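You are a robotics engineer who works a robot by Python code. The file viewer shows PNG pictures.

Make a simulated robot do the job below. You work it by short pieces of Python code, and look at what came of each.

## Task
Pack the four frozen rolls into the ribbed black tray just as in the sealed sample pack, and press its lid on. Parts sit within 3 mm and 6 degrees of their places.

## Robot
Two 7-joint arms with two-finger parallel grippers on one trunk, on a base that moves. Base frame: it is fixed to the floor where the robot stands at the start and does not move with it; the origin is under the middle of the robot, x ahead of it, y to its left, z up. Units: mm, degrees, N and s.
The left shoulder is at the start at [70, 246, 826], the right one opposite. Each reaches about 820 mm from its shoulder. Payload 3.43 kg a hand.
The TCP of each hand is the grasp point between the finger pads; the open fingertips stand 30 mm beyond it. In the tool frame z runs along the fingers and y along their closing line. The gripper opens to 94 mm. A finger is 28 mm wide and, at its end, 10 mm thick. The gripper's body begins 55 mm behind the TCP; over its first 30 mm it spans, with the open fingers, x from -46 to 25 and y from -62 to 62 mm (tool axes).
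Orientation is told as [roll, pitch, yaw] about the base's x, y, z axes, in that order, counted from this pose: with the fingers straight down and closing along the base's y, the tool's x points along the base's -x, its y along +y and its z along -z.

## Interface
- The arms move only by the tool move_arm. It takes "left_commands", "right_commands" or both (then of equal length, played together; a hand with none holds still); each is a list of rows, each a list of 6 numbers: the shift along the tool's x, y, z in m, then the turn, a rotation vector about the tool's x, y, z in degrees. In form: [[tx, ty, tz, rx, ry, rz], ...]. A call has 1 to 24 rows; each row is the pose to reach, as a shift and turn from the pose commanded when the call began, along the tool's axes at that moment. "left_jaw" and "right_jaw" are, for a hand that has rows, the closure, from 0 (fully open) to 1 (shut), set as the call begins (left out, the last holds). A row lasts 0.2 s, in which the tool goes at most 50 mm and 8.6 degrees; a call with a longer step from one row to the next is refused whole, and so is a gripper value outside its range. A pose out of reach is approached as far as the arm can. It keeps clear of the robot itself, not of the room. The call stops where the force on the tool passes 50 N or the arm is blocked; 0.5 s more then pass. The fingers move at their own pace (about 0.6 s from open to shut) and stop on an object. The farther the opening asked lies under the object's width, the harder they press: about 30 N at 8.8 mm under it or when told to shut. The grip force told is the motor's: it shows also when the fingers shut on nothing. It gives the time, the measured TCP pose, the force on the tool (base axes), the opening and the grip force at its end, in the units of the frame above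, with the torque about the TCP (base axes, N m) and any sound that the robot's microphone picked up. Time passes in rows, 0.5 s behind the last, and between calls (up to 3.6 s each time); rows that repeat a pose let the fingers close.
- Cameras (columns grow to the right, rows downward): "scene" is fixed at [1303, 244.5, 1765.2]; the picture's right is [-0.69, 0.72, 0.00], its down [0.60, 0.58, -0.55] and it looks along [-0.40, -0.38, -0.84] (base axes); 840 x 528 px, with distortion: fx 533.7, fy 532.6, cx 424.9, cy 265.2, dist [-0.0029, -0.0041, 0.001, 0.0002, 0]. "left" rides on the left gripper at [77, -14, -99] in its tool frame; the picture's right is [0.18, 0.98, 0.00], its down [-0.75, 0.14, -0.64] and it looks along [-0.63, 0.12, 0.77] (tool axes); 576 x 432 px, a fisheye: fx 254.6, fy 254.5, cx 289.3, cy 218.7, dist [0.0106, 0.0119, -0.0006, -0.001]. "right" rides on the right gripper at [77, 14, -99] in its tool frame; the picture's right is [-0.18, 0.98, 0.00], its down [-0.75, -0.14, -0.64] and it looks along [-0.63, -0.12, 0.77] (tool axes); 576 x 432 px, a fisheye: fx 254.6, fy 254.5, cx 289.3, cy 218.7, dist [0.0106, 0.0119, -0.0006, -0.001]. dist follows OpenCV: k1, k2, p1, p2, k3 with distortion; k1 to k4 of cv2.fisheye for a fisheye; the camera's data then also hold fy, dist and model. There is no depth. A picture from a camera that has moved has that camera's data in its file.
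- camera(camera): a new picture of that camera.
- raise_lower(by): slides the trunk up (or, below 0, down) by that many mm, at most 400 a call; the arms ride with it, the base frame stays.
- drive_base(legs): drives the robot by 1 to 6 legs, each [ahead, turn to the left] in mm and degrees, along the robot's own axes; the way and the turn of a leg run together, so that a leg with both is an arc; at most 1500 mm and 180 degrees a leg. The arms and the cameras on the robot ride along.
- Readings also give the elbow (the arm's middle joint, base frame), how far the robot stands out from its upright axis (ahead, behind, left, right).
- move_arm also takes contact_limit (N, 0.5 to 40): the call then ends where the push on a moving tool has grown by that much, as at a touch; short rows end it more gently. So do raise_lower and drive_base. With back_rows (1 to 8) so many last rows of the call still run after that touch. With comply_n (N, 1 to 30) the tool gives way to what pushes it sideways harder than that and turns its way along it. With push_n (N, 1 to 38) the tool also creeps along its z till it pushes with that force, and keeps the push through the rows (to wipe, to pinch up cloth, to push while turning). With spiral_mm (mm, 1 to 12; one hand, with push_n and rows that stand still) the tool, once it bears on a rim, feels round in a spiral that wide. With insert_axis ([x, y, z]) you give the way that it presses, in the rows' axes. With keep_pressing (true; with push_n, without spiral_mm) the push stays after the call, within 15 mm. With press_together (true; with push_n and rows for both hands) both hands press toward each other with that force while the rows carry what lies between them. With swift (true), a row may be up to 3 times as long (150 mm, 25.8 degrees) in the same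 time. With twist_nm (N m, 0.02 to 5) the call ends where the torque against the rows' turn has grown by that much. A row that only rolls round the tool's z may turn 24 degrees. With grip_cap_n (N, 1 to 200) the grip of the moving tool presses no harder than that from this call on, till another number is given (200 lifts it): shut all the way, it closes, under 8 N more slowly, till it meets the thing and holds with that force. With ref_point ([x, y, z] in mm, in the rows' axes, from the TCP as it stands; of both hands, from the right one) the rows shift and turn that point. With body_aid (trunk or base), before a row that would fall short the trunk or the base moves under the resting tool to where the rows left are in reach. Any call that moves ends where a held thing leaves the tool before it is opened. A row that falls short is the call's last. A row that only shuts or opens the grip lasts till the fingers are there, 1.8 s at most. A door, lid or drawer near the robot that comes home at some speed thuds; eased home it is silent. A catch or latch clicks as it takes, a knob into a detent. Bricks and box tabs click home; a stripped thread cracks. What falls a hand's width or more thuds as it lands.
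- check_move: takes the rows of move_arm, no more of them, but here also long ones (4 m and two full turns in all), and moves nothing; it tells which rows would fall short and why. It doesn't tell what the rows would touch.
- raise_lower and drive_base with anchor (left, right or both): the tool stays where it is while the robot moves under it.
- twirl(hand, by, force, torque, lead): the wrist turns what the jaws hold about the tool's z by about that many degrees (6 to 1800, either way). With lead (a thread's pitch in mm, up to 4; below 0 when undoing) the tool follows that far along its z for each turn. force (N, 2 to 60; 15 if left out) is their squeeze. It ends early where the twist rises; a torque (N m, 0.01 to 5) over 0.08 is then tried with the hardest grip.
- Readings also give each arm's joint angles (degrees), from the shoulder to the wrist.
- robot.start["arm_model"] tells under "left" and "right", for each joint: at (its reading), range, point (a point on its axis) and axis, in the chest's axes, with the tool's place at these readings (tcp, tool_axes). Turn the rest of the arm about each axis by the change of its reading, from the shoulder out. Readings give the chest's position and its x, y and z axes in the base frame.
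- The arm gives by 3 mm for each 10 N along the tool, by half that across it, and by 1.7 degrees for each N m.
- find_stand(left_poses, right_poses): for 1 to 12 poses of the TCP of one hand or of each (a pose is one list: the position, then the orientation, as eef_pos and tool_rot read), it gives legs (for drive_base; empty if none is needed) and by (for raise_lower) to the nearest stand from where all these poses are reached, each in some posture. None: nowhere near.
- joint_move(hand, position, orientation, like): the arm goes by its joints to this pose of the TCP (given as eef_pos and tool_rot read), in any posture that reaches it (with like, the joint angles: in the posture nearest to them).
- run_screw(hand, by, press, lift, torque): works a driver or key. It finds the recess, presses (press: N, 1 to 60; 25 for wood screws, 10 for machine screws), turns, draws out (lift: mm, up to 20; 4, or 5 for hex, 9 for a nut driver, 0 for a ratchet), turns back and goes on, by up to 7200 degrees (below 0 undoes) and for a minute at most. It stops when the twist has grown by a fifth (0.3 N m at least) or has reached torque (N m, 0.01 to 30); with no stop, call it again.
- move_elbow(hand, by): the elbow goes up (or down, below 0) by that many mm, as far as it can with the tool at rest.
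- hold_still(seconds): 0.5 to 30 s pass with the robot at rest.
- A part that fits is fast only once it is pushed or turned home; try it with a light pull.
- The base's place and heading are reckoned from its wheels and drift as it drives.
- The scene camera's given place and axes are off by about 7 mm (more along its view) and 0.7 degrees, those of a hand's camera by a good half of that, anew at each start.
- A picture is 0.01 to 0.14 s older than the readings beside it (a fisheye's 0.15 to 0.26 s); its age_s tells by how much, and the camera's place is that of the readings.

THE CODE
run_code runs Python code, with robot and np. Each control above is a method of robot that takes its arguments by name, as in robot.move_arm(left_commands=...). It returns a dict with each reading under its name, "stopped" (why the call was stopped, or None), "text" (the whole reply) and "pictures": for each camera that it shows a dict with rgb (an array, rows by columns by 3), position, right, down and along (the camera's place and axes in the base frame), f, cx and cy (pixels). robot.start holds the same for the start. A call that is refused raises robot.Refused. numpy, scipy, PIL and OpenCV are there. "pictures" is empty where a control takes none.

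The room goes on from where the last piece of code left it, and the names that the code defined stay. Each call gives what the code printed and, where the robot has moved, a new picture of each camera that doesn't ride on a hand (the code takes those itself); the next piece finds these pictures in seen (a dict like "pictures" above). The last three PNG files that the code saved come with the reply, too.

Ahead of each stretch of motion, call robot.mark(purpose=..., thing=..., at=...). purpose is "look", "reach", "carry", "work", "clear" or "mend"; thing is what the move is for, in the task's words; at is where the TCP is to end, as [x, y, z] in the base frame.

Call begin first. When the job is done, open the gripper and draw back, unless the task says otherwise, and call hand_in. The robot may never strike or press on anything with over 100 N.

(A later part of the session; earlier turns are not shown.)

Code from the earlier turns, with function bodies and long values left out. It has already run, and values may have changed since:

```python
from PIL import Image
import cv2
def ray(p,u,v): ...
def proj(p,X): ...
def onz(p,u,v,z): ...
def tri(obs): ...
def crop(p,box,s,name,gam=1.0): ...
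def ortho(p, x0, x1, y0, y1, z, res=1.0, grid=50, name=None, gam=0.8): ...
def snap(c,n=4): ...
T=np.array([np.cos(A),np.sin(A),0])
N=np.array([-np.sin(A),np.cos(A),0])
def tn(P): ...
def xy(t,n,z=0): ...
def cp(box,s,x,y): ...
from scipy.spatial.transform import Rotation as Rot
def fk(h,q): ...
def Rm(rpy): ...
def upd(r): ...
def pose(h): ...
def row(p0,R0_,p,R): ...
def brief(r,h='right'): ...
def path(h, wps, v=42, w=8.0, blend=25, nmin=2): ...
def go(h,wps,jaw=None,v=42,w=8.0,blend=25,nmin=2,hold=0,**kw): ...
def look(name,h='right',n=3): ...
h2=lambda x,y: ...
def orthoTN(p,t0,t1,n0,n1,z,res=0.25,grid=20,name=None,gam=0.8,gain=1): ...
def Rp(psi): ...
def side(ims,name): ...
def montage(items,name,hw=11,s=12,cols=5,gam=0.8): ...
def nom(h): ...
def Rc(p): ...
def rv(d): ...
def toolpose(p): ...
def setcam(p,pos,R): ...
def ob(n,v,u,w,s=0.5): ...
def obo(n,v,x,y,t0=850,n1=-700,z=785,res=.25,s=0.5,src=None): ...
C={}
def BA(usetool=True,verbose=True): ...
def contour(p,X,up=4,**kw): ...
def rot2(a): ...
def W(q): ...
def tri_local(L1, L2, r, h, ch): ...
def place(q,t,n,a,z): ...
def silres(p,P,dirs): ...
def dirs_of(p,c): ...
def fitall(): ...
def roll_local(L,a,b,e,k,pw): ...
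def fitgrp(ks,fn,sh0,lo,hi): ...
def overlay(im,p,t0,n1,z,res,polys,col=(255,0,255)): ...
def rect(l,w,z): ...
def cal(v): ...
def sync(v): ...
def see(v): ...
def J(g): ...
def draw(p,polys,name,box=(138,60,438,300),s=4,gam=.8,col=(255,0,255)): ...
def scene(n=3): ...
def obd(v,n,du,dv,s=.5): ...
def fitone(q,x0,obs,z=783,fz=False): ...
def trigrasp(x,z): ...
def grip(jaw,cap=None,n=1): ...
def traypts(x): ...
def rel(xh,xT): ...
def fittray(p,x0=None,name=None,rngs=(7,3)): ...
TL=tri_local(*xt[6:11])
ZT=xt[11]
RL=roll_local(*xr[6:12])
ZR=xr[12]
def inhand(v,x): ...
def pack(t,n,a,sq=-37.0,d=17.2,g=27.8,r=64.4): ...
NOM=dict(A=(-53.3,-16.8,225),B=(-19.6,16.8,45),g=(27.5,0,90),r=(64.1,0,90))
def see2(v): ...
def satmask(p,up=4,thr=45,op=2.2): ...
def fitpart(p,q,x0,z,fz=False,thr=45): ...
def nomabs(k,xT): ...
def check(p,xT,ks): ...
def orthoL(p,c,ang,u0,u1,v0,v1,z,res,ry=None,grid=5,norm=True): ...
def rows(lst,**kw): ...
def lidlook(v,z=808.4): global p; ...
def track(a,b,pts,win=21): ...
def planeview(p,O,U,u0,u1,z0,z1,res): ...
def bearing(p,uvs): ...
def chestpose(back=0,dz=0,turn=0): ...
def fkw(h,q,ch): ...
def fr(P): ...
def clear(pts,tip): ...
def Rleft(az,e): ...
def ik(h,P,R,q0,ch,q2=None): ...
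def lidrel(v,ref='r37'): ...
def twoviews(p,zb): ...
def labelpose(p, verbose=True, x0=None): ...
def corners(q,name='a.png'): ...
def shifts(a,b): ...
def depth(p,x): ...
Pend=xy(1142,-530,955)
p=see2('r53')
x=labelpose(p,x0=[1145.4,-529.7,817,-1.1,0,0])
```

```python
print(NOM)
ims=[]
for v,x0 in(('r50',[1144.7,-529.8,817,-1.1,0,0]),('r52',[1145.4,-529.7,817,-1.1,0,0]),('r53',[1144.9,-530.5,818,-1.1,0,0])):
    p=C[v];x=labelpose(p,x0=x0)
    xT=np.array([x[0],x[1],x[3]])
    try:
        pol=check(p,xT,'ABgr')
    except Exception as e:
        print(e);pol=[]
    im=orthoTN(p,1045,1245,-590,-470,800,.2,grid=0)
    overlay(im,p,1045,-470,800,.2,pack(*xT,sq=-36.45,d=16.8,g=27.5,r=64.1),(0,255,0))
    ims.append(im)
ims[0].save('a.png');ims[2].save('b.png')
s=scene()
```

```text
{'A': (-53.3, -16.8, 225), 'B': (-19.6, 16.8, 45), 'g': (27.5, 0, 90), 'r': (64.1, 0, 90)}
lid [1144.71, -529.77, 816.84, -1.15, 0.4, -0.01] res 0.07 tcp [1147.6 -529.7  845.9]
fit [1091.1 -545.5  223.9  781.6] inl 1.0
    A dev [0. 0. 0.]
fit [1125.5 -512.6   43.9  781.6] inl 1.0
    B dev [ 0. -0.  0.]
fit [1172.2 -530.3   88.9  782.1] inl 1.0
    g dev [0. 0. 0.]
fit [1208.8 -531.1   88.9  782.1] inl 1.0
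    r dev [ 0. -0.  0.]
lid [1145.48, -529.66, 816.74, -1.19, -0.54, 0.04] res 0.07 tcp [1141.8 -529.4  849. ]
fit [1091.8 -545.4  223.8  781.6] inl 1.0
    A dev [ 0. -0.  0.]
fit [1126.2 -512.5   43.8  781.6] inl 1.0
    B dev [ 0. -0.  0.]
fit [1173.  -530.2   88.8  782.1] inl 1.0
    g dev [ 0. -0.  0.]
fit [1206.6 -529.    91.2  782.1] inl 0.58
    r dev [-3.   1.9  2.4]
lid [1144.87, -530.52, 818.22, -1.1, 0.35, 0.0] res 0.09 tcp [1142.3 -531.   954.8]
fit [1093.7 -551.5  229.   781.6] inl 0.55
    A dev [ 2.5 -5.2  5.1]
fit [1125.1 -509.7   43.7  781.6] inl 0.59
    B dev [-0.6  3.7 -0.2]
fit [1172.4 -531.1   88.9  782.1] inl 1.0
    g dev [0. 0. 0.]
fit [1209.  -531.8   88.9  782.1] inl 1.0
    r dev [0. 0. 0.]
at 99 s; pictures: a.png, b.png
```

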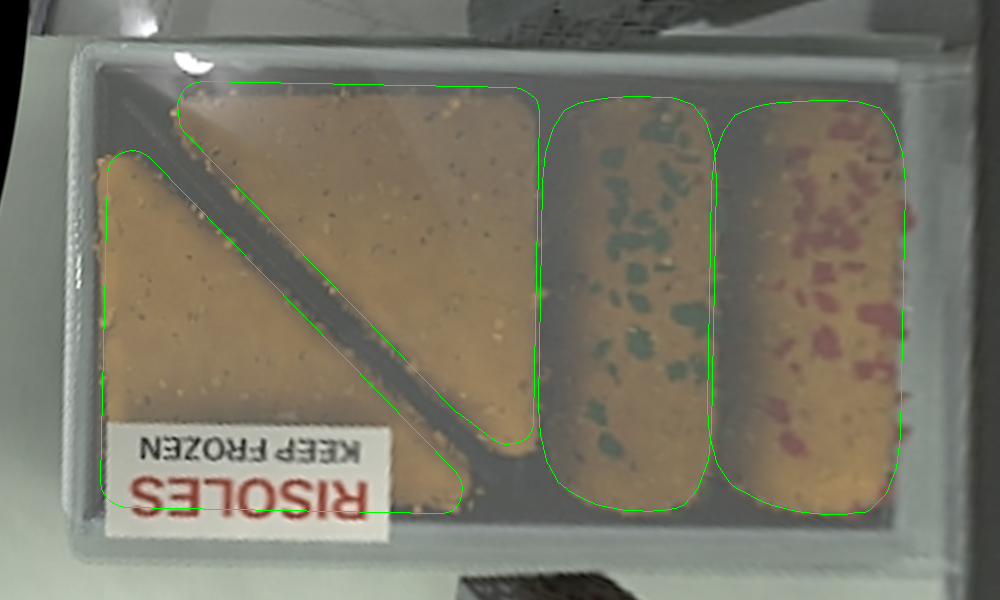

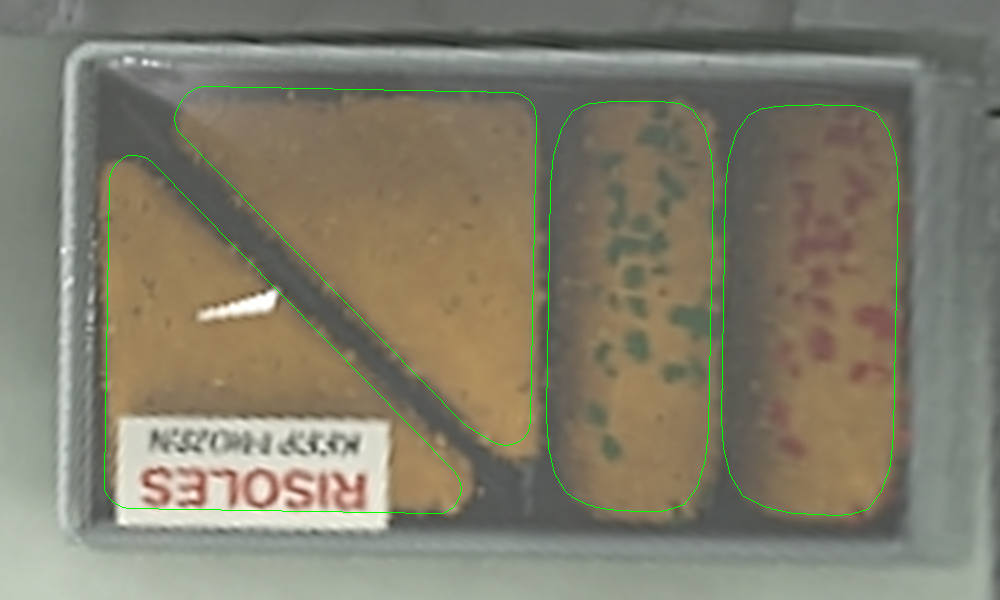

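```python
def orth_pack(p,x,dz,res=.2):
    us=np.arange(-95,95,res)+res/2;vs=np.arange(55,-55,-res)-res/2
    U,Vv=np.meshgrid(us,vs);q=np.c_[U.ravel(),Vv.ravel()]@rot2(x[3]).T+x[:2]
    P=q[:,:1]*T+q[:,1:]*N+np.array([0,0,x[2]+dz])
    uv=proj(p,P).astype(np.float32)
    return cv2.remap(p['rgb'],uv[:,0].reshape(U.shape),uv[:,1].reshape(U.shape),cv2.INTER_CUBIC)
X_={}
for v in('r49','r50','r52','r53'):
    X_[v]=labelpose(C[v],x0=[1145,-530,817,-1.1,0,0])
print('tops',ZT+TL[:,2].max(),ZR+RL[:,2].max())
def hp(a):
    g=a.astype(np.float32);return g-cv2.GaussianBlur(g,(0,0),12)
patch={'A':((-72,-48),(-20,5),ZT+TL[:,2].max()-817),'B':((-30,2),(0,32),ZT+TL[:,2].max()-817),'g':((18,34),(-32,32),ZR+RL[:,2].max()-817-.5),'r':((55,70),(-32,32),ZR+RL[:,2].max()-817-.5)}
for k,((u0,u1),(v0,v1),dz) in patch.items():
    A_=hp(orth_pack(C['r49'],X_['r49'],dz));i0,i1,j0,j1=[int(a/.2) for a in(55-v1,55-v0,u0+95,u1+95)]
    for v in('r50','r52','r53'):
        B_=hp(orth_pack(C[v],X_[v],dz));m=cv2.matchTemplate(B_[i0-20:i1+20,j0-20:j1+20],A_[i0:i1,j0:j1],cv2.TM_CCOEFF_NORMED)
        i,j=np.unravel_index(m.argmax(),m.shape);print(k,v,'shift',round((j-20)*.2,1),round(-(i-20)*.2,1),'ncc',round(float(m.max()),2))
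p=C['r52'];x=X_['r52']
im=orthoTN(p,1045,1245,-590,-470,800,.16,grid=0,gam=1.3,gain=1.4)
overlay(im,p,1045,-470,800,.16,pack(x[0],x[1],x[3],sq=-36.45,d=16.8,g=27.5,r=64.1),(0,255,0));im.save('a.png')
rgb=seen['scene']['rgb']
side([Image.fromarray(rgb[215:320,120:230]).resize((550,525),Image.LANCZOS),Image.fromarray(rgb[370:500,225:355]).resize((525,525),Image.LANCZOS)],'b.png')
```

```text
lid [1144.71, -530.3, 817.29, -1.15, 0.27, 0.03] res 0.07 tcp [1144.1 -530.   844.9]
lid [1144.72, -529.77, 816.88, -1.16, 0.39, -0.01] res 0.07 tcp [1147.6 -529.7  845.9]
lid [1145.47, -529.65, 816.75, -1.17, -0.56, 0.03] res 0.07 tcp [1141.8 -529.4  849. ]
lid [1144.88, -530.54, 818.22, -1.11, 0.31, 0.0] res 0.07 tcp [1142.3 -531.   954.8]
tops 808.2788917737308 809.0255723150445
A r50 shift 0.2 0.0 ncc 0.6
A r52 shift -0.2 0.2 ncc 0.54
A r53 shift 0.0 -0.8 ncc 0.14
B r50 shift 0.4 0.0 ncc 0.59
B r52 shift 0.0 0.0 ncc 0.43
B r53 shift 0.6 0.0 ncc 0.46
g r50 shift 0.2 -0.2 ncc 0.89
g r52 shift 0.0 0.0 ncc 0.87
g r53 shift 0.8 -0.4 ncc 0.86
r r50 shift 0.4 -0.2 ncc 0.78
r r52 shift 0.6 -0.2 ncc 0.79
r r53 shift 1.0 -0.4 ncc 0.72
at 99 s; pictures: a.png, b.png
```

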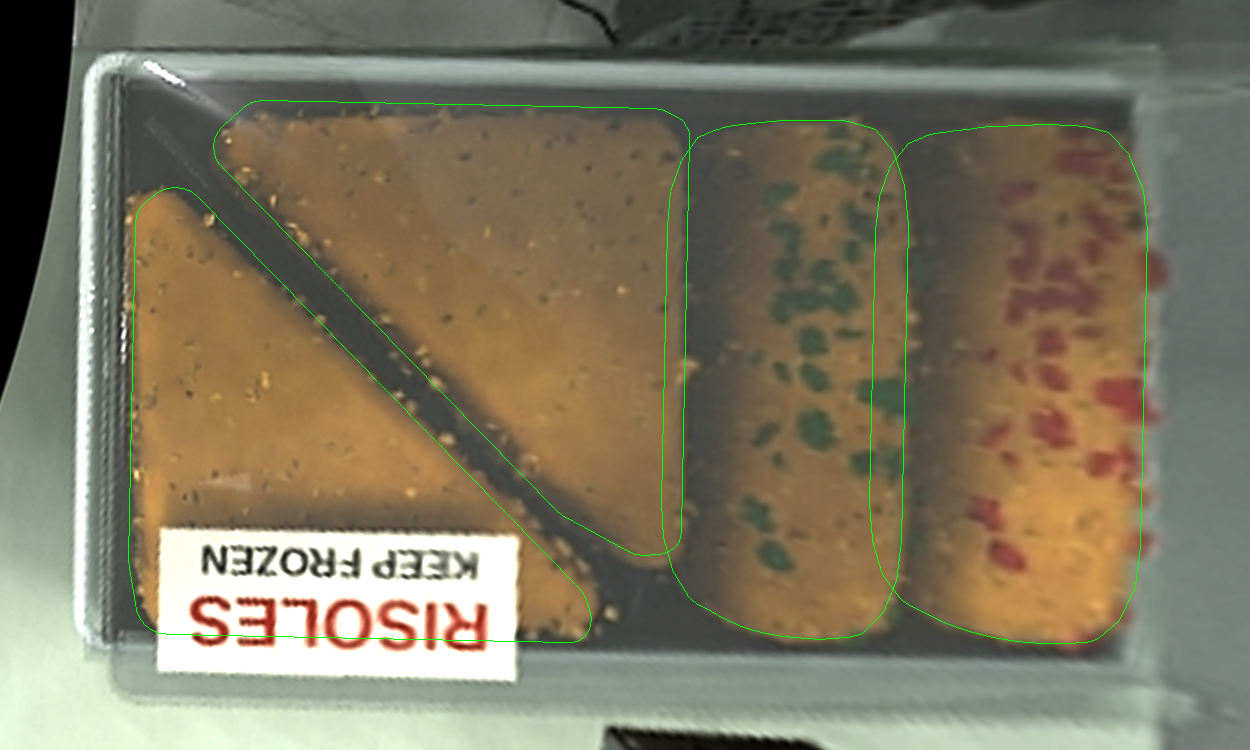

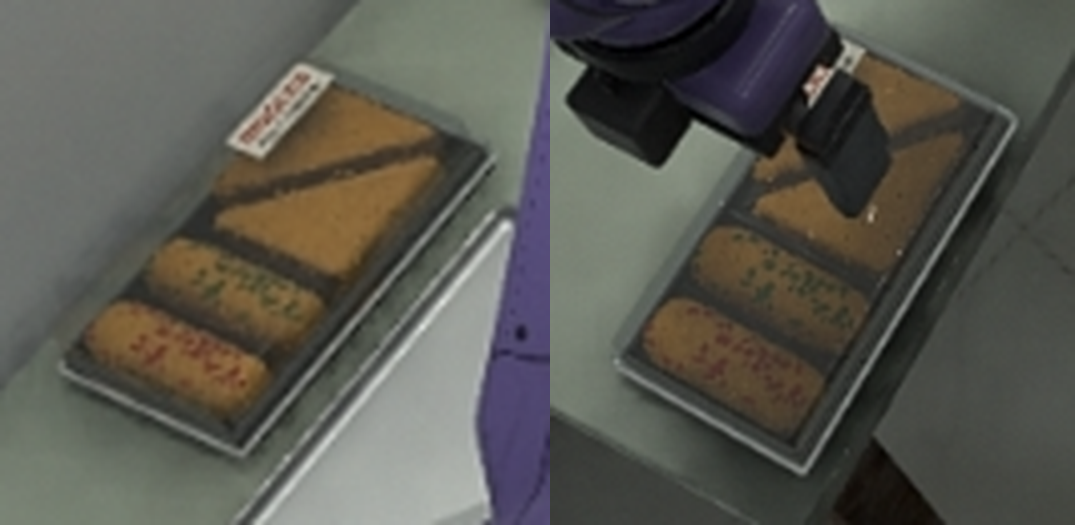

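Request:
hand_in()

```text
Handed in.
```

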